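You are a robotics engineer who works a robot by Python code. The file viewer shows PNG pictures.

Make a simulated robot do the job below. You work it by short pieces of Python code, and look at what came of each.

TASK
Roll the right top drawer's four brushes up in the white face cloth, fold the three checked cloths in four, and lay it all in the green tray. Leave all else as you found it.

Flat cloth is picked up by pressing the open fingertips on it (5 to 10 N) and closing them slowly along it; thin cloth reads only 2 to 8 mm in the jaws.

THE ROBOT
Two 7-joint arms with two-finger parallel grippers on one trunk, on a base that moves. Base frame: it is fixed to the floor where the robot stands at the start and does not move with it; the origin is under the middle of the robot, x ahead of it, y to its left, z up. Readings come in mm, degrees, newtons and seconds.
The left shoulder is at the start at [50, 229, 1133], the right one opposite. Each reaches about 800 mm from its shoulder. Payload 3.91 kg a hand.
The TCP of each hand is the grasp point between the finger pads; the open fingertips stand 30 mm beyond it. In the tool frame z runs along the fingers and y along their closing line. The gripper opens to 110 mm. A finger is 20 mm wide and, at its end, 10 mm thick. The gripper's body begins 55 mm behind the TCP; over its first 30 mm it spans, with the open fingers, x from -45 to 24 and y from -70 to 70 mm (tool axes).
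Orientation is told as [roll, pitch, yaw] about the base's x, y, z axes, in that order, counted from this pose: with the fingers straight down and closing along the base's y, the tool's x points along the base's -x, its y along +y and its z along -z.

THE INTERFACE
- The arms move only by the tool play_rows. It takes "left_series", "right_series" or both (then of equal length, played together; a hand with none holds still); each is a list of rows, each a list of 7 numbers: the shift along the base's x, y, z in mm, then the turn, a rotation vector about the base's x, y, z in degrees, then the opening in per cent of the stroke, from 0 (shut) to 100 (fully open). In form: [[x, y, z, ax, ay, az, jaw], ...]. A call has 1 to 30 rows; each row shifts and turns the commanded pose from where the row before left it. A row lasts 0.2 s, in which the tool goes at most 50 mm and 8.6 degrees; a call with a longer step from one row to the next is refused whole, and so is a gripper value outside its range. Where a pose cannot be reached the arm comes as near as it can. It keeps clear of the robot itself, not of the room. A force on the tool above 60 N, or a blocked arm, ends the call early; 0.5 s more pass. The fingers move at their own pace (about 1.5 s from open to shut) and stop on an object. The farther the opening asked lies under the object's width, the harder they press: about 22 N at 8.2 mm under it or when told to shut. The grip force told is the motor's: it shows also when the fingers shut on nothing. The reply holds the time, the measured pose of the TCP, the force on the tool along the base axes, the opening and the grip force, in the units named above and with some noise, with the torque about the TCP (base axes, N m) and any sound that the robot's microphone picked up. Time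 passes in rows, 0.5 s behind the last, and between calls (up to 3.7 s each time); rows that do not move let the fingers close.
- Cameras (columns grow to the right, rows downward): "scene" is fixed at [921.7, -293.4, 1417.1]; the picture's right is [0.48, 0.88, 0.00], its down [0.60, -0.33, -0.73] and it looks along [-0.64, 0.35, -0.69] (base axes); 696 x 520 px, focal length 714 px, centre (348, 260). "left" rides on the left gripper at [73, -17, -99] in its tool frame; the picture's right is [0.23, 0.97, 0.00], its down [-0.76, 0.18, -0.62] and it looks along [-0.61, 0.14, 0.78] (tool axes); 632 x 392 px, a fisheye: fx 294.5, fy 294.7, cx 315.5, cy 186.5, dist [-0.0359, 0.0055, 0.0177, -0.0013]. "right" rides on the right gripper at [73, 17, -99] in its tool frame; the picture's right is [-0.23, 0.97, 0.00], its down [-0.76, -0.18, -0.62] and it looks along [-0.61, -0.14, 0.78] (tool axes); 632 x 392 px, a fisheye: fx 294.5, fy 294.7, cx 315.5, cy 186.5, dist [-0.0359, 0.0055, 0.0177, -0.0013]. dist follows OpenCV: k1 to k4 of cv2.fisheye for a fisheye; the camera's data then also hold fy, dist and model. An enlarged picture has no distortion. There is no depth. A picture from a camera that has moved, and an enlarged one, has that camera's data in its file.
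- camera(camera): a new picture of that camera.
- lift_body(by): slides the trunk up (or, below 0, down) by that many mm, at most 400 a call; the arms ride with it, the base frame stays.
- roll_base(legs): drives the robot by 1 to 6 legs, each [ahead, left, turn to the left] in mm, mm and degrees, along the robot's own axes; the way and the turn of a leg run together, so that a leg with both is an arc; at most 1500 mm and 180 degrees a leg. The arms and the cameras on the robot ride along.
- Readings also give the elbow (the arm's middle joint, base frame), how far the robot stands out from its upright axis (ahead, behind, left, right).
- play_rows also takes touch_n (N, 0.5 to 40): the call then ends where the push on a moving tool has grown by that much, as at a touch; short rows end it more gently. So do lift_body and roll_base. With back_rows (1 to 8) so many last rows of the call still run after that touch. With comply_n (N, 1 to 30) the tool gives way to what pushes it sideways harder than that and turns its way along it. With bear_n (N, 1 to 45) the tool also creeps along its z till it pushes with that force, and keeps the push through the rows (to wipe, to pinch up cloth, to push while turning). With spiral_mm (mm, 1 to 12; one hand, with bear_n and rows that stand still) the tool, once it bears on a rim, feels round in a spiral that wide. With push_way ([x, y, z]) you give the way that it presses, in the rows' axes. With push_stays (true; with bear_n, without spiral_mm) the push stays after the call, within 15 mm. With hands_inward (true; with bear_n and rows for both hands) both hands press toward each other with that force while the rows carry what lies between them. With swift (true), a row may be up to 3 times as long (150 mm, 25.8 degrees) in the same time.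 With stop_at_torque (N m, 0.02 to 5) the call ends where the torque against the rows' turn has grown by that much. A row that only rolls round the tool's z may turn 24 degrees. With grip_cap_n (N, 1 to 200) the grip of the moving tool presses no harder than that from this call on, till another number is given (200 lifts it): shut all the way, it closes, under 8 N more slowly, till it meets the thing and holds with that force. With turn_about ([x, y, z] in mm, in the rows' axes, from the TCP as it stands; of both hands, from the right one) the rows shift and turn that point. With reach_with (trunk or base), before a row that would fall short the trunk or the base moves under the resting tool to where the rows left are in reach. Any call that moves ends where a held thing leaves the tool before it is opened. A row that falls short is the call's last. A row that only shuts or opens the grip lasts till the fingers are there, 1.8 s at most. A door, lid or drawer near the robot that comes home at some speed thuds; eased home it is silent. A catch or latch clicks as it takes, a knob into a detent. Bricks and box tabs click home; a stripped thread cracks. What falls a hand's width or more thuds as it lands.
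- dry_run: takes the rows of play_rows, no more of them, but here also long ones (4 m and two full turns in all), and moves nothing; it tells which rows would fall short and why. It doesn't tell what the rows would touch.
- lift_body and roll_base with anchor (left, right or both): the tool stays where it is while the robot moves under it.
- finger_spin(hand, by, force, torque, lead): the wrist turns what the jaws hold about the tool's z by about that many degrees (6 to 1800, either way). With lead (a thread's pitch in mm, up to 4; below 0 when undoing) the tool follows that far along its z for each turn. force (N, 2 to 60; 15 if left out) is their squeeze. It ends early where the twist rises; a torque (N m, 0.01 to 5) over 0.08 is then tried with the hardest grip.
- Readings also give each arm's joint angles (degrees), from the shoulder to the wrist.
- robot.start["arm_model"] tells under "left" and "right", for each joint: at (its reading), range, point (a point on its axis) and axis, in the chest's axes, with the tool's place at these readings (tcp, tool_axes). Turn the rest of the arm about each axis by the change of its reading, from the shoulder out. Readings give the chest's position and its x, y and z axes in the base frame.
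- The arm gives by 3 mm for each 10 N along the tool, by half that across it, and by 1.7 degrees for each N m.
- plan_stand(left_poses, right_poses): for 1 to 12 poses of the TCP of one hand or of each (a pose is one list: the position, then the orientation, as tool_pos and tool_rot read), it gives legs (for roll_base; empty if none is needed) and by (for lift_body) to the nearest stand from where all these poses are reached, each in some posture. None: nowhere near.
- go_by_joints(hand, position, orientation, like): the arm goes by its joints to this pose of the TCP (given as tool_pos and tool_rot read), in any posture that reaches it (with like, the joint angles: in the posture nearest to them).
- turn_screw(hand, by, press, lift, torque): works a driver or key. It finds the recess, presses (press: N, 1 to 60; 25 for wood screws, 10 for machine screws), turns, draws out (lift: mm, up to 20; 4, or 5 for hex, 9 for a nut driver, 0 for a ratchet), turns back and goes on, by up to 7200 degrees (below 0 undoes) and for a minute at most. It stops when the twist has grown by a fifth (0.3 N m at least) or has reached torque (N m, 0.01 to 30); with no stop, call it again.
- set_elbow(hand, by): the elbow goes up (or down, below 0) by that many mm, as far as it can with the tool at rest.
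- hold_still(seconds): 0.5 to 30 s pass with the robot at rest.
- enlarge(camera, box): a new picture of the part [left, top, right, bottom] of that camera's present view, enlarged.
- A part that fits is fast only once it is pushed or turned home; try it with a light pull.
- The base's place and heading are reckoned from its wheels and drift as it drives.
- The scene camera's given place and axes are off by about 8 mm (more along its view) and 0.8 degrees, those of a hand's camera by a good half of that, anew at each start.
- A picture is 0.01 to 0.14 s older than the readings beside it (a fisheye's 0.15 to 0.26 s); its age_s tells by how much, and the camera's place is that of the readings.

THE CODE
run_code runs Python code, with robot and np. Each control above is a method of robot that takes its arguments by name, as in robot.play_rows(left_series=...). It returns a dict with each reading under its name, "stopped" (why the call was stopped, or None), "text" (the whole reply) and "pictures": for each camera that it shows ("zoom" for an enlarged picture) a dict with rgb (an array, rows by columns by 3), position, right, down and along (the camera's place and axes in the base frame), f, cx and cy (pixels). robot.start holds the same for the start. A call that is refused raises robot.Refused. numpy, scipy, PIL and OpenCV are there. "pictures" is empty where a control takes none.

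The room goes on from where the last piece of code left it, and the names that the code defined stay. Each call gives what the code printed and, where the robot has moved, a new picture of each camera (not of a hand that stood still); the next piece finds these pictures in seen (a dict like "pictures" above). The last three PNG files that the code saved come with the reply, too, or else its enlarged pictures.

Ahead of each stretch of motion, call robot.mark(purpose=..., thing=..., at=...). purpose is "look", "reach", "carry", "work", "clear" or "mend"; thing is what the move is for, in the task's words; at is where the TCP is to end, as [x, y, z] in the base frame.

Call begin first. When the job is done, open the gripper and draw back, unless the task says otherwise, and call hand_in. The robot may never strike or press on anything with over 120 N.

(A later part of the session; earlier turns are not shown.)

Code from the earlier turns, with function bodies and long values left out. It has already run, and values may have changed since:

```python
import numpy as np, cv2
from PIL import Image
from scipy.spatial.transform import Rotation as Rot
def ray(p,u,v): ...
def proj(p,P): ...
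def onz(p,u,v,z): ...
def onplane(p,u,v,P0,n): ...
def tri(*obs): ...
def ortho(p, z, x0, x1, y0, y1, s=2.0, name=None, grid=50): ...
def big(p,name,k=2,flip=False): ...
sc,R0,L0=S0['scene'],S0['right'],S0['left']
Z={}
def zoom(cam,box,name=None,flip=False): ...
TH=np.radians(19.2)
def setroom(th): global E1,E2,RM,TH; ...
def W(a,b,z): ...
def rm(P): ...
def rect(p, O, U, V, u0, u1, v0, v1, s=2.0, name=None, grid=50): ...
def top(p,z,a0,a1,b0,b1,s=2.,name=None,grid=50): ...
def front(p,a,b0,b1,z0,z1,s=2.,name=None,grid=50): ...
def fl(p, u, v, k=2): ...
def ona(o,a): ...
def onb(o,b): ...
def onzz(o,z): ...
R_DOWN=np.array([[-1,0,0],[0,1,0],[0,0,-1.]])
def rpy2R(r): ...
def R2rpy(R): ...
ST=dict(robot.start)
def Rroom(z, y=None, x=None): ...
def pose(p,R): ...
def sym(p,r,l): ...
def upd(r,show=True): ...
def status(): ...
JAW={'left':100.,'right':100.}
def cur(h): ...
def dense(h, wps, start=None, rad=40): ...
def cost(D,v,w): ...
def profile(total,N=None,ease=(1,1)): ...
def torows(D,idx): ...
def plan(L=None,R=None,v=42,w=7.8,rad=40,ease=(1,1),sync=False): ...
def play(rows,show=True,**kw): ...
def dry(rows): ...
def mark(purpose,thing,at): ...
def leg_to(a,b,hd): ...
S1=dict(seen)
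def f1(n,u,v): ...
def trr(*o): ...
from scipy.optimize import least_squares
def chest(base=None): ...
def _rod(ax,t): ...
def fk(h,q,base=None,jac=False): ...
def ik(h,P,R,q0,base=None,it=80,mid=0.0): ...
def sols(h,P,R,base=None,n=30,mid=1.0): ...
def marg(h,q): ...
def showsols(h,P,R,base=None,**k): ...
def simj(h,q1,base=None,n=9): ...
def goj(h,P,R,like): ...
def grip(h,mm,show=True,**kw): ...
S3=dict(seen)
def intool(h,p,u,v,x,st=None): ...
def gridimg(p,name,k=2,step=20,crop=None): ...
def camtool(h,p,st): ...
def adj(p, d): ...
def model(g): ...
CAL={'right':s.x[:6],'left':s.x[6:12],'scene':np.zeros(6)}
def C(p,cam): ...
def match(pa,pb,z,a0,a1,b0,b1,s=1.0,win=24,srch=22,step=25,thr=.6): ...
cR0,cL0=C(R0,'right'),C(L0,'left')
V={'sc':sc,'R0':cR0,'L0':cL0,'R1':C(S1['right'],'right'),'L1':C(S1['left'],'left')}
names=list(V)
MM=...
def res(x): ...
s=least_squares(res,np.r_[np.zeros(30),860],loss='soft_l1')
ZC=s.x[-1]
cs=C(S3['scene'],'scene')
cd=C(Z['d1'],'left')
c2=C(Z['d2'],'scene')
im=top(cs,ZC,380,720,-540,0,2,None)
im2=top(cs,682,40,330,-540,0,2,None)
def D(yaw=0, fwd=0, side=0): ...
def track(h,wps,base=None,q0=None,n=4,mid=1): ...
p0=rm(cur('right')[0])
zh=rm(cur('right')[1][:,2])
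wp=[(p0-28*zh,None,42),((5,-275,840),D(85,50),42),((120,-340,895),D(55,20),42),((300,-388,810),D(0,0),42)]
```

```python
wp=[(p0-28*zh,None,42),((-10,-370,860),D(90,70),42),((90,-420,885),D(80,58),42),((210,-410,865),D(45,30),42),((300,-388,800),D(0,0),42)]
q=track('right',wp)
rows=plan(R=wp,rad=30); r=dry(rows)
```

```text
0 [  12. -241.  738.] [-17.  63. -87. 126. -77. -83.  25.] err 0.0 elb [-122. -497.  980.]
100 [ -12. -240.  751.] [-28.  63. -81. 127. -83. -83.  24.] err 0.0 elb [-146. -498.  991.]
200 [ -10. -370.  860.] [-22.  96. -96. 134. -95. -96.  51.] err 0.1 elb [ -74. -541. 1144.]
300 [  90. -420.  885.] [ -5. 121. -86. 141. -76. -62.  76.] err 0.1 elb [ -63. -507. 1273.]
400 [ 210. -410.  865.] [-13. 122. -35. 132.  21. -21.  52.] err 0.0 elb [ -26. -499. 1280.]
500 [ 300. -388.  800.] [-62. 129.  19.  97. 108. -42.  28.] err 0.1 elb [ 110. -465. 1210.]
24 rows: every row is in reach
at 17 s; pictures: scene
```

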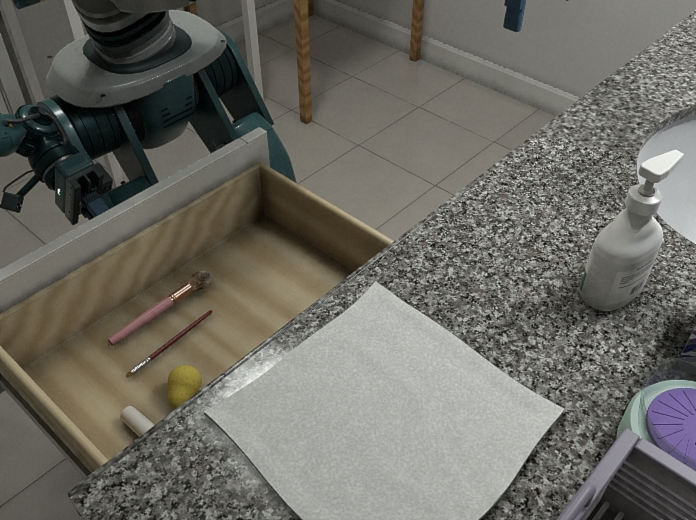

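```python
B=(-126,2,0.1,1243)
q=track('right',[((30,-270,890),D(85,52),42),((150,-330,880),D(55,28),42),((300,-388,800),D(0,0),42),((315,-388,703),D(0),42),((315,-388,880),D(0),42),((420,-330,930),D(-45,15),42),((555,-300,900),D(-90,25),42),((350,-270,930),D(-90,5),42),((140,-260,800),D(-90,-10),42),((140,-260,702),D(-90,-10),42),((250,-200,830),D(-40,0),42),((400,-95,700),D(-8,20),42)],base=B,q0=[-15,62,-95,127,-80,-88,26])
```

```text
0 [ -12. -229.  859.] [-24.  62. -85. 127. -82. -84.  25.] err 0.0 elb [-140. -491. 1093.]
100 [  30. -270.  890.] [-20.  78. -80. 140. -66. -76.  29.] err 0.1 elb [-100. -526. 1163.]
125 [  60. -285.  888.] [-13.  83. -76. 143. -50. -70.  34.] err 2.2 elb [ -84. -532. 1185.]
150 [  90. -300.  885.] [ -7.  87. -71. 143. -32. -62.  36.] err 7.1 elb [ -73. -535. 1206.]
200 [ 150. -330.  880.] [  5.  90. -60. 137.   9. -48.  29.] err 0.0 elb [ -64. -537. 1227.]
300 [ 300. -388.  800.] [ 32.  57. -54.  84.  63. -72.  22.] err 0.0 elb [  32. -477. 1093.]
400 [ 315. -388.  703.] [ 33.  44. -60.  60.  62. -60.  13.] err 0.0 elb [  63. -428. 1051.]
500 [ 315. -388.  880.] [ 47.  63. -64.  91.  71. -77.  25.] err 0.0 elb [  44. -496. 1143.]
600 [ 420. -330.  930.] [ 59.  53. -68.  85.  64. -72.  76.] err 0.0 elb [ 102. -462. 1144.]
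700 [ 555. -300.  900.] [ 61.  26. -58.  44.  53. -59. 104.] err 0.0 elb [ 181. -347. 1115.]
800 [ 350. -270.  930.] [ 53.  51. -62.  98.  64. -87. 132.] err 0.0 elb [  97. -456. 1124.]
900 [ 140. -260.  800.] [ 20.  59. -60. 116.  54. -81. 142.] err 0.1 elb [  -7. -482. 1080.]
1000 [ 140. -260.  702.] [  2.  42. -42.  97.  39. -79. 126.] err 0.0 elb [ -53. -423. 1003.]
1100 [ 250. -200.  830.] [ 37.  46. -66. 107.  52. -84.  96.] err 0.0 elb [  70. -436. 1065.]
1200 [400. -95. 700.] [ 41.  11. -74.  53.  31. -52.  61.] err 0.0 elb [ 132. -269. 1016.]
at 17 s; pictures: none, as the robot has not moved
```

```python
mark('clear','right top drawer handle',p0-30*zh+[0,0,130])
r=play({'right_series':[[0,0,0,0,0,0,38]]+plan(R=[(p0-30*zh,None,42)],v=25)['right_series'][:0]},show=False)
r=play(plan(R=[(p0-30*zh,None,42)],v=25))
r=upd(robot.lift_body(by=130))
wp=[((100,-290,878),D(88,58),42),((200,-350,860),D(50,30),42),((300,-388,795),D(0,0),42)]
q=track('right',wp)
rows=plan(R=wp,rad=50); r=dry(rows)
```

```text
| right joints allow a turn about the tool's z of: [80.0, -140.0]
t=18.5 stopped=None
 left: room [ 378.6  222.5 1048.7] z[ 0. -0. -1.] y[-0.01  1.   -0.  ] F[-0.  -0.1  0.2] w=110.0 g=0.0 q=[110, 41, -100, 87, -76, 94, -135] elb=[ 151.  420. 1212.]
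 right: room [ -14.3 -241.2  752.8] z[ 0.87 -0.01 -0.49] y[-0.49 -0.02 -0.87] F[ 0.5 -0.1 -0.6] w=41.8 g=0.1 q=[-5, 63, -107, 128, -78, -93, 26] elb=[ -96. -497.  975.]
 base room [-126.    2.] hd 0.1 chest z 1132.9
 | right joints allow a turn about the tool's z of: [110.0, -140.0]
t=20.4 stopped=the arm was blocked (trunk on something outside, right, 0.73 m up); the commanded pose is now the measured one
 left: room [ 378.2  222.6 1062.2] z[ 0. -0. -1.] y[-0.01  1.   -0.  ] F[-0.1 -0.1  0.2] w=110.0 g=0.0 q=[110, 41, -100, 87, -75, 94, -135] elb=[ 151.  419. 1224.]
 right: room [ -15.3 -240.8  766.4] z[ 0.87 -0.01 -0.49] y[-0.49 -0.01 -0.87] F[ 0.8 -0.2 -0.5] w=41.8 g=0.0 q=[-5, 63, -107, 128, -78, -94, 26] elb=[ -95. -498.  986.]
 base room [-126.    2.] hd 0.1 chest z 1142.1
0 [ -15. -241.  767.] [-21.  64. -88. 128. -82. -86.  25.] err 0.0 elb [-132. -501.  999.]
50 [  43. -266.  822.] [-20.  78. -80. 143. -73. -81.  23.] err 2.1 elb [-103. -529. 1061.]
75 [  71. -278.  850.] [-15.  86. -79. 143. -65. -78.  25.] err 47.5 elb [ -83. -538. 1102.]
100 [ 100. -290.  878.] [ -8.  97. -77. 143. -57. -73.  29.] err 91.3 elb [ -69. -541. 1158.]
125 [ 125. -305.  874.] [ -1. 101. -70. 143. -36. -65.  35.] err 103.4 elb [ -69. -538. 1185.]
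150 [ 150. -320.  869.] [  5. 103. -63. 143. -14. -56.  36.] err 84.9 elb [ -71. -537. 1194.]
175 [ 175. -335.  864.] [  9. 102. -54. 143.  10. -49.  31.] err 36.4 elb [ -72. -537. 1190.]
200 [ 200. -350.  860.] [ 10. 100. -46. 140.  34. -45.  22.] err 0.1 elb [ -69. -539. 1181.]
300 [ 300. -388.  795.] [ 38.  64. -52.  96.  69. -82.  26.] err 0.0 elb [  26. -502. 1033.]
20 rows: right hand would fall short: row 4, 5, 6, 7, 8, 9, 10, 11, 12, 13, 14 (row 4: joint 4 at its end (1 is at the shoulder); short by 35.0 mm and 1.0 degrees; another posture of the arm reaches the last pose; with reach_with the robot looks for a place from which the rows are in reach)
at 20 s; hardest press of base, trunk or arm so far: 73 N; pictures: scene, right, left
```

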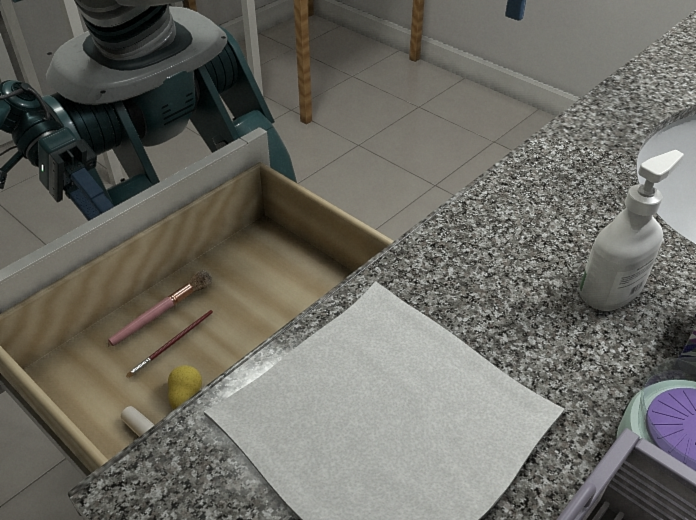

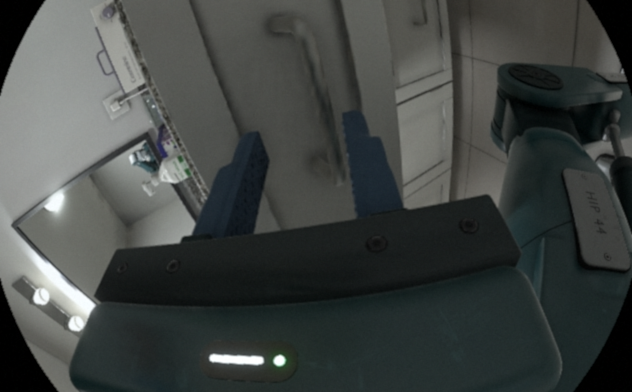

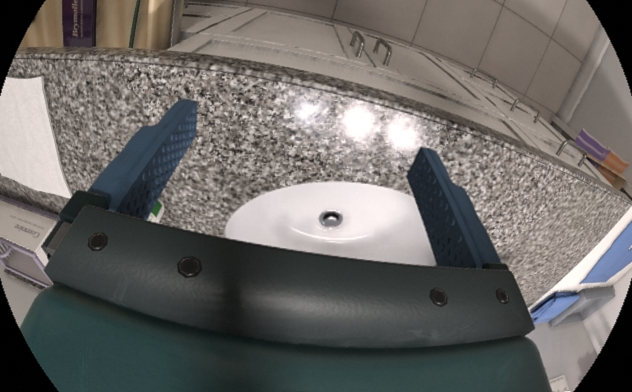

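```python
print(ST['chest position'],rm(ST['chest position']),ST['stands out'])
wp=[((-25,-400,800),D(90,66),42),((10,-520,860),D(90,62),42),((130,-520,875),D(80,50),42),((240,-440,850),D(40,22),42),((300,-388,795),D(0,0),42)]
test=[((315,-388,703),D(0),42),((315,-388,880),D(0),42),((420,-330,930),D(-45,15),42),((555,-300,900),D(-90,25),42),((300,-244,790),D(0,30),42),((370,-244,740),D(90,60),42)]
q=track('right',wp,mid=0)
r=dry(plan(R=wp,rad=50)); r=dry(plan(R=wp+test,rad=50))
```

```text
[-120.9, -43.9, 1142.1] [-128.61234895   -1.69814506 1142.1       ] [560.0, 300.0, 480.0, 560.0]
0 [ -15. -241.  767.] [  -5.   63. -107.  128.  -78.  -94.   26.] err 0.0 elb [ -95. -498.  986.]
100 [ -25. -400.  800.] [  -4.   89. -111.  121.  -90.  -91.   58.] err 0.0 elb [ -85. -540. 1118.]
200 [  10. -520.  860.] [  -2.  112. -104.  116.  -94.  -77.   85.] err 0.0 elb [ -77. -526. 1239.]
300 [ 130. -520.  875.] [ -1. 123. -77. 122. -82. -40.  99.] err 0.0 elb [ -69. -502. 1292.]
400 [ 240. -440.  850.] [-36. 137. -24. 119.  -7.  -7.  99.] err 0.0 elb [  68. -448. 1309.]
450 [ 270. -414.  822.] [-52. 146. -16. 110.   8.   3. 121.] err 32.0 elb [ 135. -407. 1284.]
475 [ 285. -401.  809.] [-57. 146. -12. 104. -11.  11. 154.] err 47.3 elb [ 147. -406. 1266.]
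500 [ 300. -388.  795.] [-61. 146.  -6.  96. -20.  21. 171.] err 37.5 elb [ 157. -404. 1248.]
24 rows: right hand would fall short: row 20 (row 20: joint 2 at its end (1 is at the shoulder); short by 15.0 mm and 7.0 degrees; another posture of the arm reaches the last pose; with reach_with the robot looks for a place from which the rows are in reach)
65 rows: right hand would fall short: row 7, 8, 13, 14, 15, 17, 18, 19, 20, 21, 22 (row 7: joint 2 at its end (1 is at the shoulder); short by 31.0 mm and 15.0 degrees; another posture of the arm reaches the last pose; with reach_with the robot looks for a place from which the rows are in reach)
at 20 s; hardest press of base, trunk or arm so far: 73 N; pictures: scene
```

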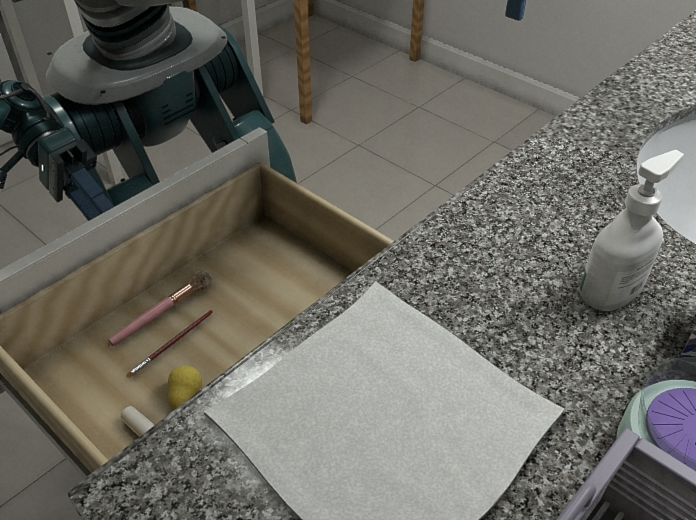

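```python
def track2(h,wps,base=None,q0=None,n=10,mid=0,rad=40):
    q=np.array(q0 if q0 is not None else ST[h+'_joint angles'],float)
    p,R,_=fk(h,q,base); Dn=dense(h,wps,start=(p,R,0),rad=rad); Q=[];E=[]
    for i in range(0,len(Dn[0]),100//n):
        q,e=ik(h,Dn[0][i],Dn[1][i].as_matrix(),q,base,it=30,mid=mid); Q.append(q);E.append(e)
    return np.array(Q),np.array(E)
opts={
 'flat':[((-15,-245,885),D(90,92),42),((130,-260,890),D(90,88),42),((250,-320,860),D(60,45),42),((300,-388,795),D(0,0),42)],
 'flat2':[((-15,-245,880),D(90,82),42),((130,-260,885),D(90,80),42),((250,-320,850),D(60,45),42),((300,-388,795),D(0,0),42)],
 'flat3':[((-15,-300,880),D(90,90),42),((130,-340,885),D(90,88),42),((260,-370,850),D(60,45),42),((300,-388,795),D(0,0),42)],
 'side':[((-25,-570,720),D(90,70),42),((200,-580,760),D(80,55),42),((260,-520,860),D(50,35),42),((290,-420,850),D(20,12),42),((300,-388,795),D(0,0),42)],
}
for k,wp in opts.items():
    Q,E=track2('right',wp); print(k,'maxerr',E.max().round(1),'j2max',Q[:,1].max().round(),'j4max',Q[:,3].max().round(),'j6',Q[:,5].min().round(),Q[:,5].max().round(),'end',Q[-1].round())
    r=dry(plan(R=wp+test,rad=50))
```

```text
flat maxerr 20.1 j2max 87.0 j4max 143.0 j6 -108.0 -50.0 end [ 49.  67. -66.  96.  73. -77.  28.]
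66 rows: right hand would fall short: row 4, 5 (row 4: joint 4 at its end (1 is at the shoulder); short by 38.0 mm and 15.0 degrees; another posture of the arm reaches the last pose; with reach_with the robot looks for a place from which the rows are in reach)
flat2 maxerr 25.0 j2max 86.0 j4max 143.0 j6 -104.0 -50.0 end [ 49.  67. -66.  96.  73. -77.  28.]
64 rows: right hand would fall short: row 3, 4, 5, 6, 7 (row 3: joint 4 at its end (1 is at the shoulder); short by 75.0 mm and 14.0 degrees; another posture of the arm reaches the last pose; with reach_with the robot looks for a place from which the rows are in reach)
flat3 maxerr 0.1 j2max 95.0 j4max 139.0 j6 -109.0 -39.0 end [ 44.  66. -59.  96.  71. -80.  27.]
66 rows: every row is in reach
side maxerr 37.5 j2max 146.0 j4max 128.0 j6 -94.0 21.0 end [-61. 146.  -6.  96. -20.  21. 171.]
68 rows: right hand would fall short: row 9, 10, 11, 12, 13, 14, 15, 16, 17, 18, 19, 20, 21, 22, 23 (row 9: joint 2, 7 at its end (1 is at the shoulder); short by 54.0 mm and 12.0 degrees; another posture of the arm reaches the last pose; with reach_with the robot looks for a place from which the rows are in reach)
at 20 s; hardest press of base, trunk or arm so far: 73 N; pictures: scene
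```

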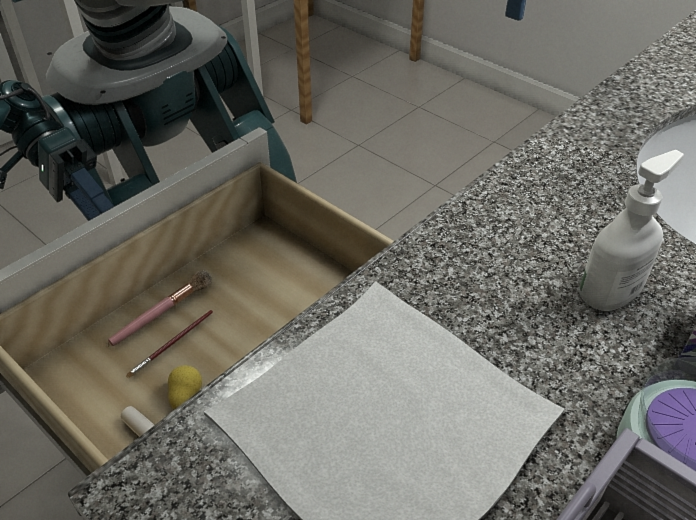

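```python
print('panel top',ona((c2,790/2,60/2),74),ona((c2,778/2,53/2),55),' wood top',ona((c2,772/2,160/2),82), 'floor corner',ona((c2,785/2,315/2),88))
# hand outline in tool axes
def handpts(h,w):
    P=[(x,s*(w/2+y),z) for s in(1,-1) for x in(10,-10) for y,z in((0,30),(9,28),(15,3),(16,-45))]
    P+=[(x,s*max(57,w/2+16),z) for s in(1,-1) for x in(24,-24) for z in(-55,-80,-105)]+[(-45,s*20,z) for s in(1,-1) for z in(-52,-85)]
    cy=17 if h=='right' else -17
    P+=[(73+dx,cy+dy,-99+dz) for dx in(-15,25) for dy in(-20,20) for dz in(-30,10)]
    P+=[(48*np.cos(t),48*np.sin(t),z) for t in np.arange(8)*np.pi/4 for z in(-120,-160,-190,-220)]
    P=np.array(P,float); return P
def boxdist(P,box):
    lo,hi=np.array(box,float).T; d=np.maximum(lo-P,P-hi); return np.linalg.norm(np.maximum(d,0),axis=-1)+np.minimum(d.max(-1),0)
BOX={'panel':[(55,75),(-502,3),(630,818)],'wfront':[(75,88),(-475,-18),(660,772)],'wright':[(75,520),(-475,-461),(660,772)],'wleft':[(75,520),(-32,-18),(660,772)],'counter':[(409,960),(-520,1500),(815,857)],'basket':[(715,900),(-480,-170),(857,1020)],'soap':[(590,660),(-40,45),(857,1030)]}
def clear(h,wps,rad=40,boxes=None,start=None):
    pos,rot,jaw=dense(h,wps,rad=rad,start=start); out={}
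    for i in range(0,len(pos),4):
        P=rm(handpts(h,jaw[i]*1.1)@rot[i].as_matrix().T+pos[i])
        # densify edges
        P=np.vstack([P,(P[:,None]+P[None])[np.triu_indices(len(P),1)][::3]/2]) if False else P
        for k,b in (boxes or BOX).items():
            d=boxdist(P,b).min()
            if d<out.get(k,(1e9,))[0]: out[k]=(round(d),i)
    print({k:v for k,v in out.items() if v[0]<60})
wp=[((-18,-310,886),D(90,90),42),((135,-345,890),D(90,88),42),((265,-375,850),D(55,42),42),((300,-388,795),D(0,0),42)]
clear('right',wp,rad=35); Q,E=track2('right',wp,rad=35); print(E.max(),Q[:,1].max(),Q[-1].round())
rows=plan(R=wp,rad=35); r=dry(rows); r=dry(plan(R=wp+test,rad=35))
```

```text
panel top [ 74.   15.1 808. ] [ 55.   23.3 799.7]  wood top [ 82.   -9.7 762.6] floor corner [ 88.  -16.4 665.2]
{'panel': (14, 200), 'wfront': (52, 0), 'wright': (42, 400)}
0.06576769830012917 96.18935722785345 [ 43.  66. -58.  96.  71. -80.  27.]
26 rows: every row is in reach
67 rows: every row is in reach
at 20 s; hardest press of base, trunk or arm so far: 73 N; pictures: scene
```

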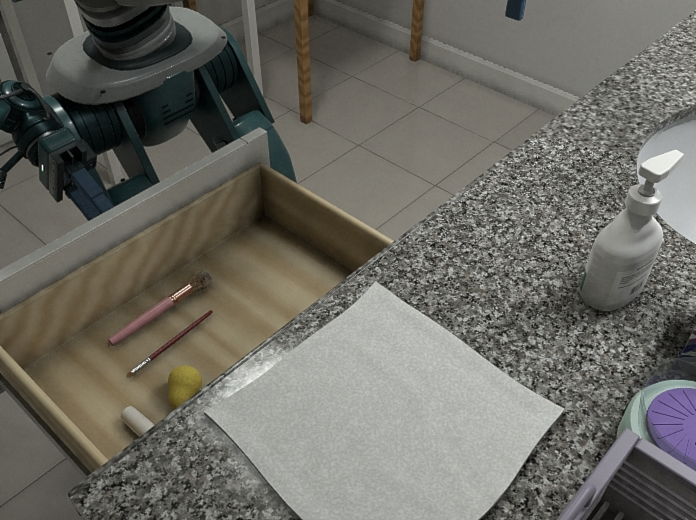

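```python
mark('reach','white brush',(315,-388,703))
r=play(rows)
```

```text
t=26.1 stopped=None
 left: room [ 378.3  222.7 1062.1] z[ 0. -0. -1.] y[-0.01  1.   -0.  ] F[ 0.1 -0.   0.2] w=110.0 g=0.0 q=[110, 41, -100, 87, -75, 94, -135] elb=[ 151.  419. 1224.]
 right: room [ 300.2 -387.1  795.4] z[-0.  0. -1.] y[-0.  1.  0.] F[ 0.   0.1 -0.1] w=41.8 g=0.0 q=[43, 65, -58, 96, 71, -80, 27] elb=[  29. -505. 1044.]
 base room [-126.    2.] hd 0.1 chest z 1142.1
 | right joints allow a turn about the tool's z of: [150.0, -200.0] | hardest press of base, trunk or arm so far: 73 N | stops so far: 1
at 26 s; hardest press of base, trunk or arm so far: 73 N; pictures: scene, right
```

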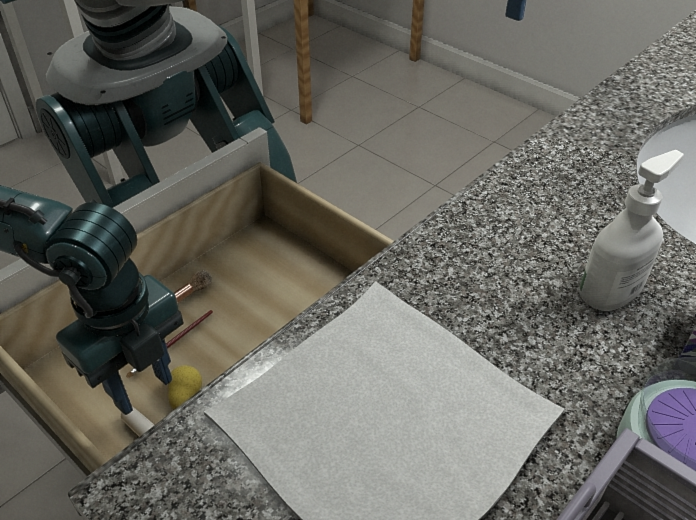

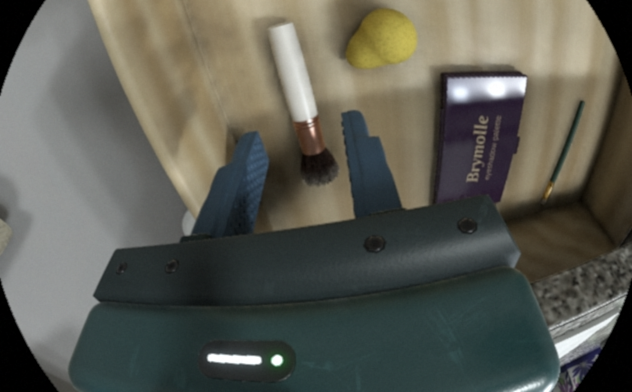

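```python
S4=dict(seen); cr=C(seen['right'],'right')
print('white end',trr((cr,281,26),(c2,376/2,893/2)))
print('white ferrule',trr((cr,305,120),fl(cd,613,393,1)))
print('green end',trr((cr,582,102),fl(cd,225,238,1)))
pz=C(zoom('right',[220,0,630,260]),'right')
top(pz,682,180,540,-480,-20,2.5,'t1')
top(pz,672,180,540,-480,-20,2.5,'t2');
```

```text
white end (array([ 250.6, -393. ,  684.1]), [2.2, 2.2])
white ferrule (array([ 325.7, -395. ,  679.8]), [4.4, 4.4])
green end (array([352.5, -93.6, 673.4]), [0.7, 0.7])
at 26 s; hardest press of base, trunk or arm so far: 73 N; pictures: t1.png, t2.png
```

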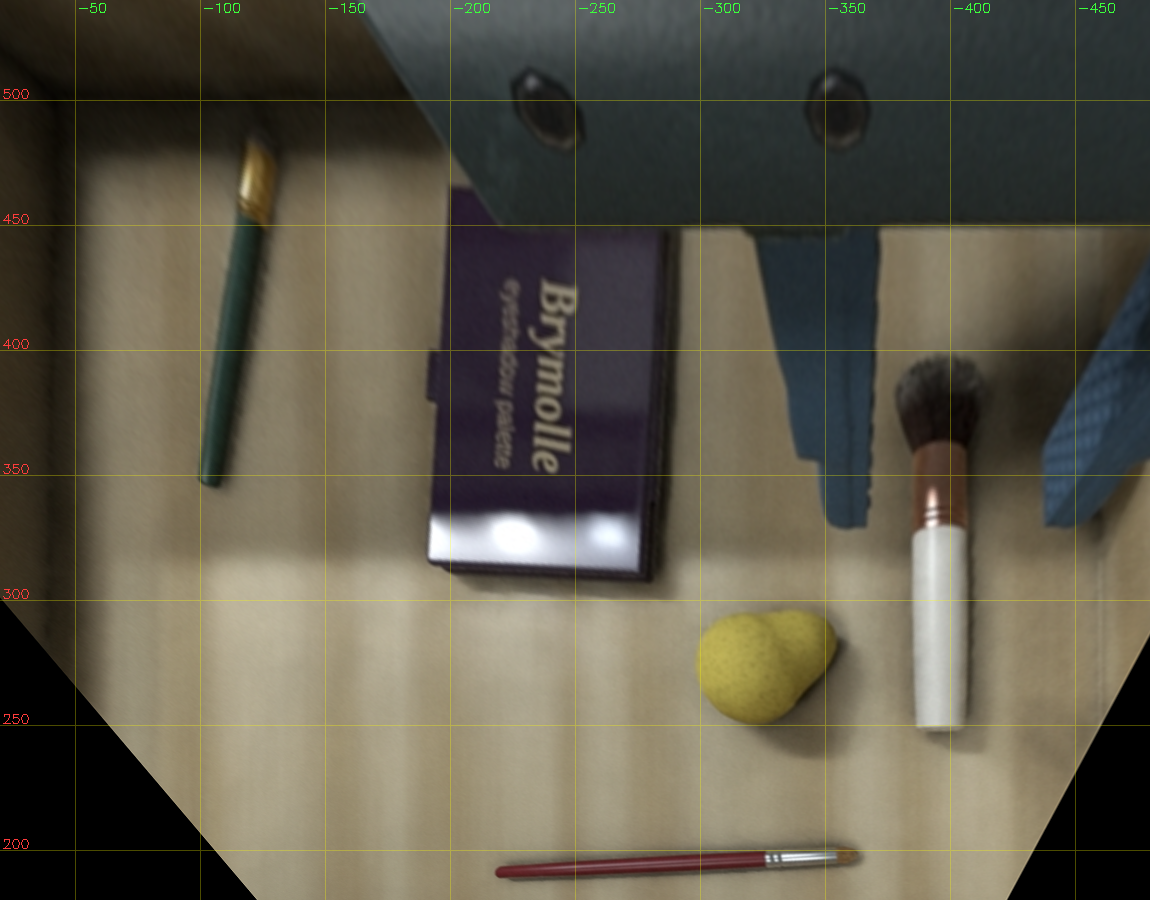

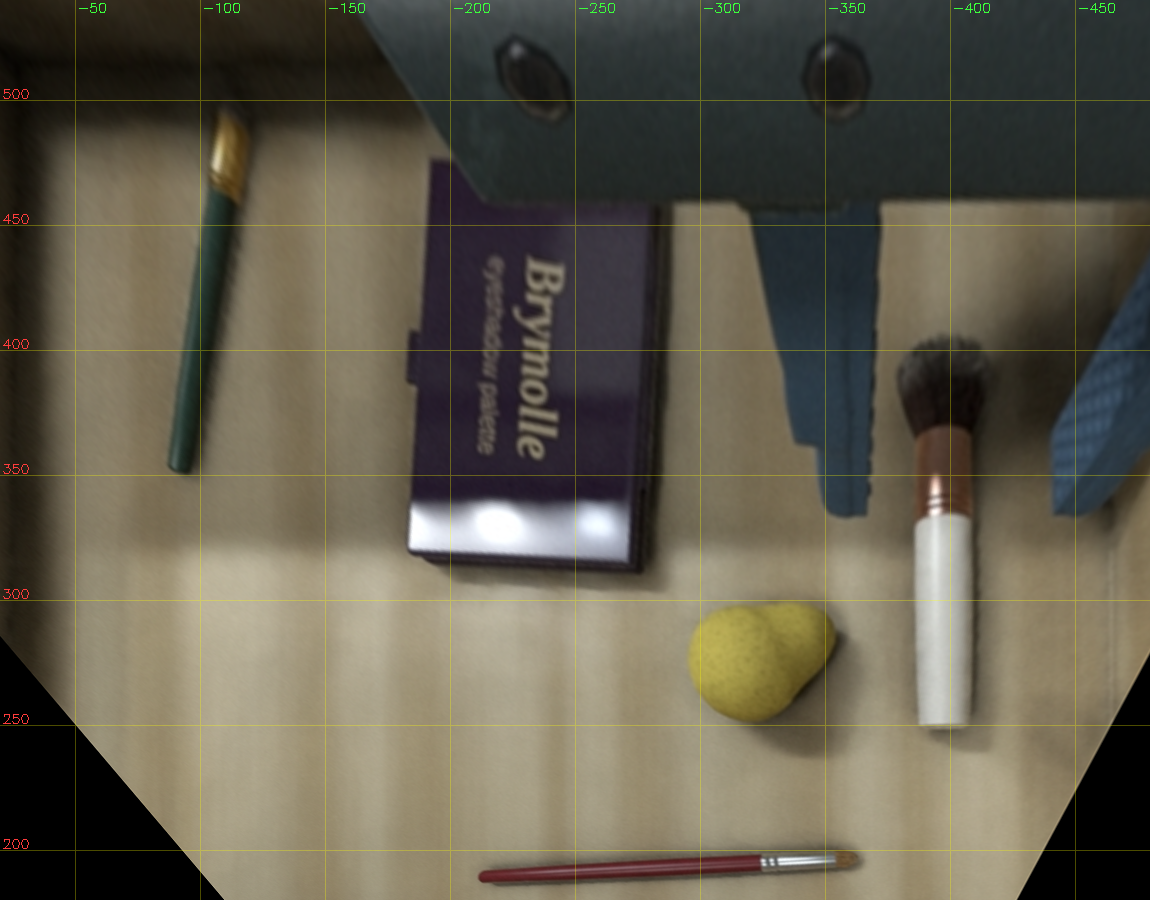

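```python
G=np.array([316,-394.5,704])
wp=[((314,-394.5,750),D(0),40),(G,D(0),40)]
clear('right',wp)
r=play(plan(R=wp,v=25),show=False)
if not r['stopped']: r=grip('right',0)
```

```text
{'wright': (9, 172), 'counter': (45, 200)}
 | right joints allow a turn about the tool's z of: [230.0, -190.0] | hardest press of base, trunk or arm so far: 73 N | stops so far: 1
t=28.3 stopped=None
 left: room [ 378.1  222.8 1062.3] z[ 0. -0. -1.] y[-0.01  1.   -0.  ] F[-0.2  0.1  0.3] w=110.0 g=0.0 q=[110, 41, -100, 87, -75, 94, -135] elb=[ 151.  419. 1224.]
 right: room [ 315.8 -396.9  706. ] z[-0.   -0.01 -1.  ] y[ 0.    1.   -0.01] F[-0.6 -3.2  6.9] w=19.7 g=21.9 q=[38, 56, -60, 80, 66, -71, 21] elb=[  47. -478. 1002.]
 base room [-126.    2.] hd 0.1 chest z 1142.2
 | right joints allow a turn about the tool's z of: [230.0, -190.0] | hardest press of base, trunk or arm so far: 73 N | stops so far: 1
at 28 s; hardest press of base, trunk or arm so far: 73 N; pictures: scene, right
```

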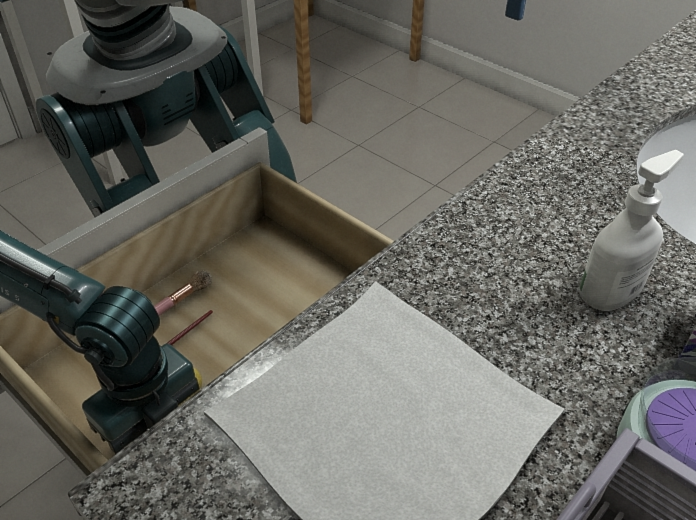

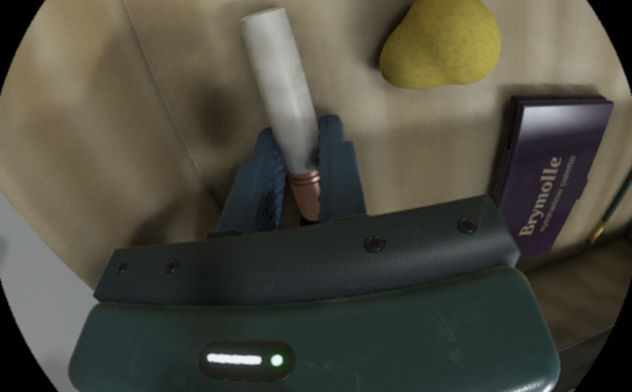

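```python
T=np.array([551,-283,893])
mark('carry','white brush',T)
wp=[((308,-392,800),D(0),0),((320,-370,925),D(-25,5),0),((480,-300,950),D(-80,14),0),(T+[0,0,17],D(-90,14),0)]
clear('right',wp); Q,E=track2('right',wp); print(E.max(),Q[-1].round())
rows=plan(R=wp,v=36,rad=50); d=dry(rows)
if 'every row' in d['text']:
    r=play(rows)
    if not r['stopped']: r=play(plan(R=[(T+[0,0,-3],None,0)],v=4,ease=(0,0)),touch_n=2.5)
```

```text
{'wright': (8, 8), 'counter': (24, 400)}
0.19875776425310285 [ 73.  21. -52.  40.  53. -83. 101.]
18 rows: every row is in reach
t=32.4 stopped=None
 left: room [ 378.6  222.6 1062.4] z[ 0. -0. -1.] y[-0.01  1.   -0.  ] F[-0.1  0.   0.4] w=110.0 g=0.0 q=[110, 41, -100, 87, -75, 94, -135] elb=[ 151.  419. 1224.]
 right: room [ 550.9 -280.9  907.4] z[ 0.25 -0.   -0.97] y[0.97 0.01 0.25] F[-0.  -0.1 -0.2] w=19.7 g=22.3 q=[73, 21, -52, 41, 52, -83, 102] elb=[ 208. -327. 1066.]
 base room [-126.    2.] hd 0.1 chest z 1141.9
 | right joints allow a turn about the tool's z of: [70.0, -280.0] | hardest press of base, trunk or arm so far: 73 N | stops so far: 1
t=34.0 stopped=stopped in row 5 (right hand): the force on the tool changed by as much as was asked; the commanded pose now lies on the row's line, as far along as the tool got
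 left: room [ 378.5  222.8 1062.3] z[ 0. -0. -1.] y[-0.01  1.   -0.  ] F[-0.1  0.   0.3] w=110.0 g=0.1 q=[110, 41, -100, 87, -75, 94, -135] elb=[ 151.  419. 1224.]
 right: room [ 551.2 -282.1  895.8] z[ 0.25 -0.   -0.97] y[ 0.97 -0.    0.25] F[0. 0. 1.] w=19.7 g=21.4 q=[72, 21, -52, 40, 52, -82, 102] elb=[ 208. -325. 1062.]
 base room [-126.    2.] hd 0.1 chest z 1141.9
 | right joints allow a turn about the tool's z of: [70.0, -270.0] | hardest press of base, trunk or arm so far: 73 N | stops so far: 1 | stopped in row 5 (right hand): the force on the tool changed by as much as was asked; the commanded pose now lies on the row's line, as far along as the tool got
at 34 s; hardest press of base, trunk or arm so far: 73 N; pictures: scene, right
```

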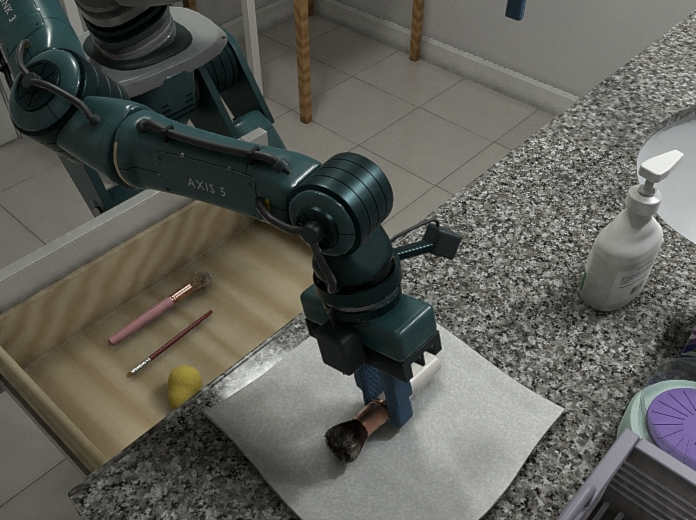

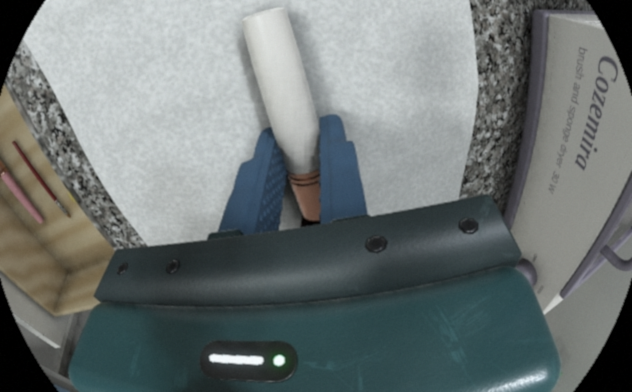

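```python
def go(L=None,R=None,v=42,w=7.8,rad=40,show=True,sync=False,ease=(1,1),**kw):
    rows=plan(L,R,v,w,rad,ease,sync); 
    n=len(next(iter(rows.values())))
    import io,contextlib
    with contextlib.redirect_stdout(io.StringIO()) as f: d=dry(rows)
    if 'every row' not in d['text']: print('NOT PLAYED',f.getvalue()); raise RuntimeError('out of reach')
    return play(rows,show,**kw)
def status():
    s=f"t={ST['t']}"+(f" STOP: {ST['stopped']}" if ST['stopped'] else '')
    for h in('left','right'):
        R=rpy2R(ST[h+'_tool_rot'])
        s+=f"\n {h}: {rm(ST[h+'_tool_pos']).round(1)} z{rm(R[:,2]).round(2)} y{rm(R[:,1]).round(2)} F{rm(ST[h+'_force']).round(1)} w={ST[h+'_grip_width']} g={ST[h+'_grasp_force']} q={np.round(ST[h+'_joint angles']).astype(int).tolist()} elb={rm(ST[h+'_elbow']).round(0)}"
    A=np.array(ST['chest axes']); s+=f"\n chest {rm(ST['chest position']).round(0)} hd {np.degrees(np.arctan2(A[0,1],A[0,0])-TH):.1f}"
    print(s)
def play(rows,show=True,**kw):
    n=len(next(iter(rows.values()))); k=int(np.ceil(n/30)); m=int(np.ceil(n/k))
    for i in range(0,n,m):
        part={a:b[i:i+m] for a,b in rows.items()}
        r=upd(robot.play_rows(**part,**kw),False)
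        for a,b in part.items(): JAW[a[:-7]]=b[-1][6]
        if r['stopped']: break
    if show: status()
    extra=[l for l in r['text'].split('\n') if not any(l.startswith(q) for q in('t:','left_','right_','trunk','robot x','stands','chest','right joints','left joints','hardest','stops so far','stopped in'))]
    if extra or (r['stopped'] and not show): print(' |',' | '.join(extra),r['stopped'] if not show else '')
    return r
def here(h): return rm(cur(h)[0])
p0=here('right'); mark('clear','white brush',p0+[-10,0,45])
JAW['right']=19.7/1.1
r=play({'right_series':[[0,0,1.5,0,0,0,30/1.1],[0,0,0,0,0,0,30/1.1]]},show=False)
mark('reach','pink brush',(146,-258,708))
wp=[(p0+[-12,0,50],None,30),((340,-268,935),D(-90,3),36),((200,-260,850),D(-90,-8),36),((160,-258,775),D(-90,-10),36)]
clear('right',wp); r=go(R=wp)
```

```text
{'panel': (44, 400), 'wfront': (39, 400), 'counter': (7, 0)}
t=37.7
 left: [ 378.6  222.8 1062.3] z[ 0. -0. -1.] y[-0.01  1.   -0.  ] F[-0.2  0.1  0.3] w=110.0 g=0.0 q=[110, 41, -100, 87, -75, 94, -135] elb=[ 151.  419. 1224.]
 right: [ 159.8 -259.5  774.9] z[-0.17  0.   -0.99] y[ 0.99  0.01 -0.17] F[0.  0.  0.2] w=35.7 g=0.0 q=[30, 62, -60, 123, 64, -88, 145] elb=[  12. -497. 1010.]
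 chest [-1.280e+02 -1.000e+00  1.143e+03] hd 0.3
at 38 s; hardest press of base, trunk or arm so far: 73 N; pictures: scene, right
```

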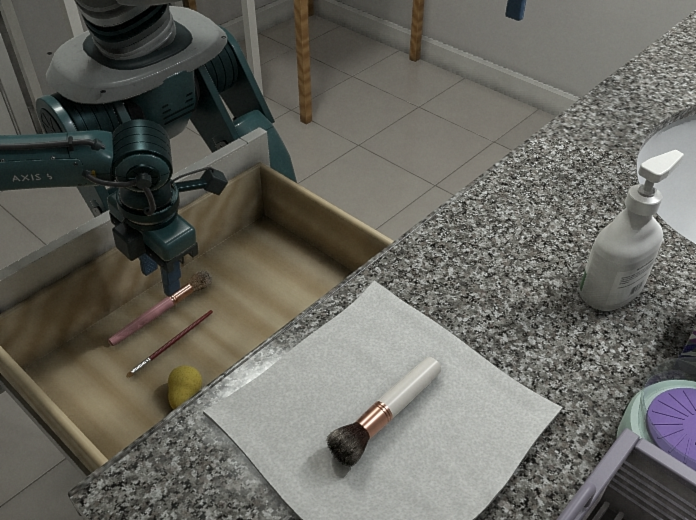

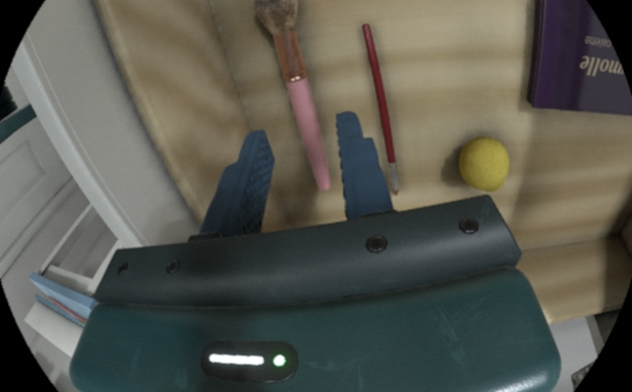

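```python
np.set_printoptions(suppress=True,linewidth=160)
S5=dict(seen); cr5=C(seen['right'],'right')
p=zoom('right',[10,230,130,350],'tb1')
pz=C(zoom('right',[200,0,450,220]),'right')
im=top(pz,684,60,260,-400,-140,3,None); im2=top(C(seen['scene'],'scene'),872,420,700,-410,-150,3,None); Image.fromarray(np.vstack([im2,im])).save('t1.png')
print('red end',trr((cr5,366,26),(cr,*proj(cr,W(189.5,-212,672))),(c2,628/2,598/2)))
```

```text
red end (array([ 192.3, -215.4,  676.5]), [2.6, 1.9, 3.5])
at 38 s; hardest press of base, trunk or arm so far: 73 N; pictures: tb1.png, t1.png
```

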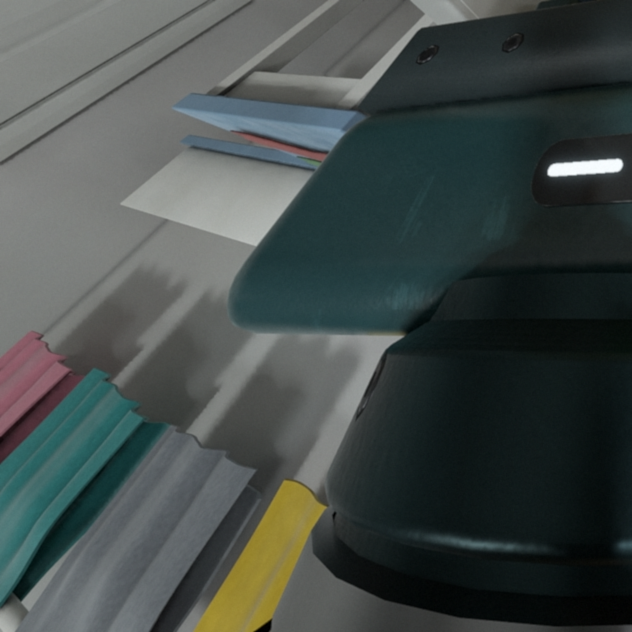

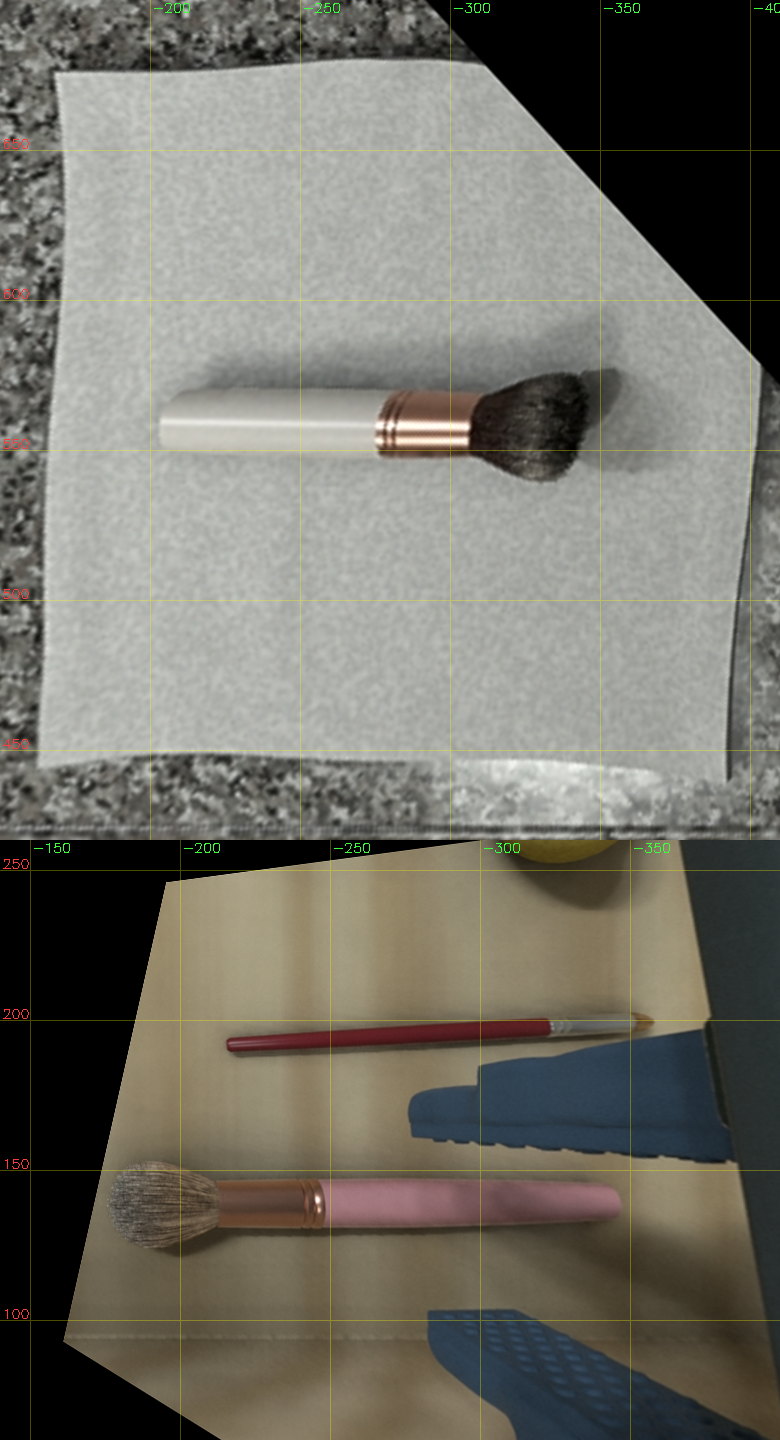

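```python
def overlay(p,name,hands=('right',),k=1,pts=None):
    im=cv2.resize(p['rgb'],None,fx=k,fy=k,interpolation=cv2.INTER_CUBIC)
    for h in hands:
        P,R=cur(h); w=ST[h+'_grip_width']/2
        for s in(1,-1):
            q=np.array([(10,s*w,30),(-10,s*w,30),(-10,s*(w+10),30),(10,s*(w+10),30)])@R.T+P
            cv2.polylines(im,[((proj(p,q)+.5)*k).astype(np.int32)],True,(255,0,0),1)
    for X in (pts or []): cv2.circle(im,tuple(int(v) for v in (proj(p,W(*X))+.5)*k),3,(0,255,0),1)
    Image.fromarray(im).save(name+'.png')
pz2=C(zoom('scene',[120,230,230,320]),'scene'); overlay(pz2,'o1')
overlay(pz,'o2')
```

```text
at 38 s; hardest press of base, trunk or arm so far: 73 N; pictures: o1.png, o2.png
```

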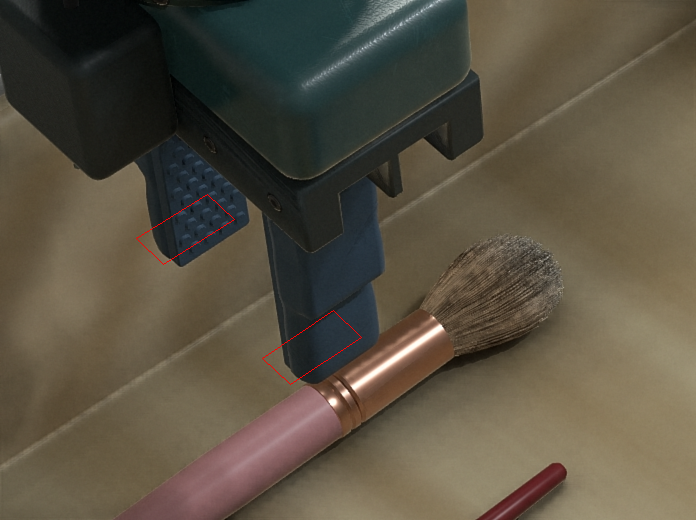

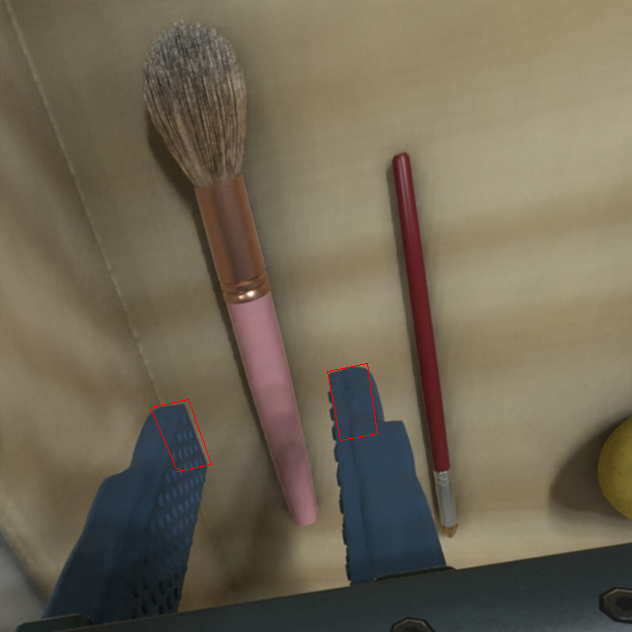

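```python
G=np.array([143.5,-260,707.5]); RR=D(-90,-9); zh=rm(RR[:,2])
wp=[(G-10*zh,RR,30)]
clear('right',wp+[(G,RR,30)])
r=go(R=wp,v=25,show=False)
r=play(plan(R=[(G,RR,30)],v=4,ease=(0,0)),touch_n=2)
r=grip('right',0)
```

```text
{'panel': (21, 200), 'wfront': (8, 200)}
t=40.5 STOP: stopped in row 3 (right hand): the force on the tool changed by as much as was asked; the commanded pose now lies on the row's line, as far along as the tool got
 left: [ 378.6  222.8 1062.3] z[ 0. -0. -1.] y[-0.01  1.   -0.  ] F[-0.2  0.2  0.5] w=110.0 g=0.0 q=[110, 41, -100, 87, -75, 94, -135] elb=[ 151.  419. 1224.]
 right: [ 143.7 -260.2  708.7] z[-0.16 -0.   -0.99] y[ 0.99 -0.   -0.16] F[-0.  -0.1  0.3] w=30.4 g=0.0 q=[23, 60, -64, 117, 55, -80, 144] elb=[   0. -488.  988.]
 chest [-128.   -1. 1143.] hd 0.3
t=41.2
 left: [ 378.6  222.8 1062.3] z[ 0. -0. -1.] y[-0.01  1.   -0.  ] F[-0.1  0.1  0.3] w=110.0 g=0.0 q=[110, 41, -100, 87, -75, 94, -135] elb=[ 151.  419. 1224.]
 right: [ 143.7 -260.3  708.7] z[-0.16 -0.   -0.99] y[ 0.99 -0.   -0.16] F[ 0.1 -0.1  0. ] w=14.1 g=21.5 q=[23, 60, -64, 117, 55, -80, 144] elb=[   0. -488.  988.]
 chest [-128.   -1. 1143.] hd 0.3
at 41 s; hardest press of base, trunk or arm so far: 73 N; pictures: scene, right
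```

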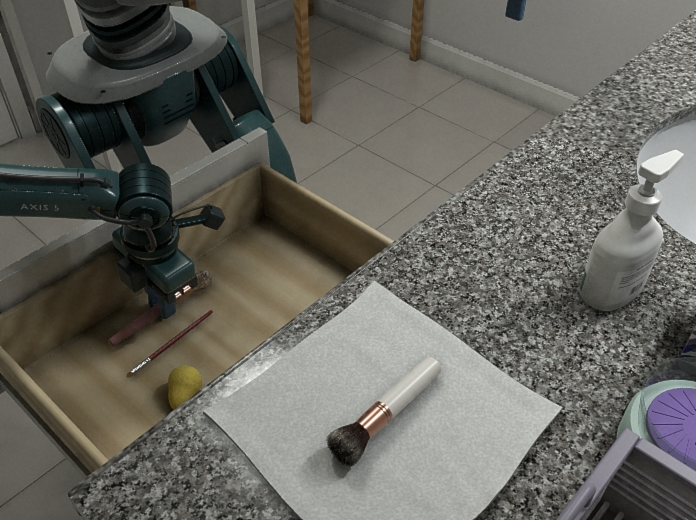

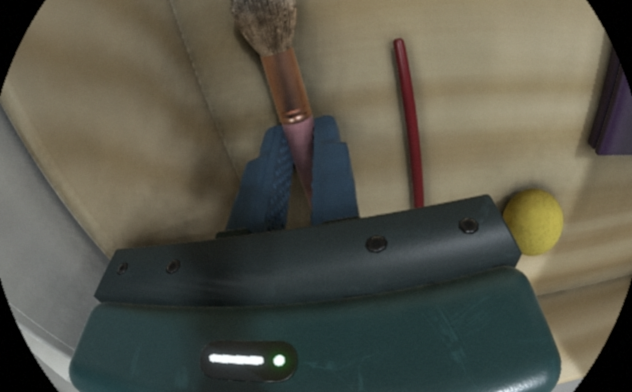

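```python
T=np.array([519,-275,892]); RT=D(-90,9)
mark('carry','pink brush',T)
wp=[((165,-260,790),D(-90,-9),0),((300,-265,925),D(-90,0),0),((490,-274,940),RT,0),(T+[0,0,12],RT,0)]
clear('right',wp); r=go(R=wp,v=36,rad=50,show=False)
if not r['stopped']: r=play(plan(R=[(T+[0,0,-2],None,0)],v=4,ease=(0,0)),touch_n=2)
```

```text
{'panel': (21, 0), 'wfront': (8, 0), 'counter': (17, 400)}
t=46.3 STOP: stopped in row 4 (right hand): the force on the tool changed by as much as was asked; the commanded pose now lies on the row's line, as far along as the tool got
 left: [ 378.4  222.8 1062.3] z[ 0. -0. -1.] y[-0.01  1.   -0.  ] F[-0.3  0.1  0.2] w=110.0 g=0.0 q=[110, 41, -100, 87, -75, 94, -135] elb=[ 151.  419. 1224.]
 right: [ 519.  -274.7  895.6] z[ 0.15  0.   -0.99] y[ 0.99 -0.    0.15] F[0.5 0.2 1.3] w=14.1 g=21.9 q=[71, 26, -58, 49, 59, -88, 107] elb=[ 199. -347. 1061.]
 chest [-129.   -1. 1143.] hd 0.3
at 46 s; hardest press of base, trunk or arm so far: 73 N; pictures: scene, right
```

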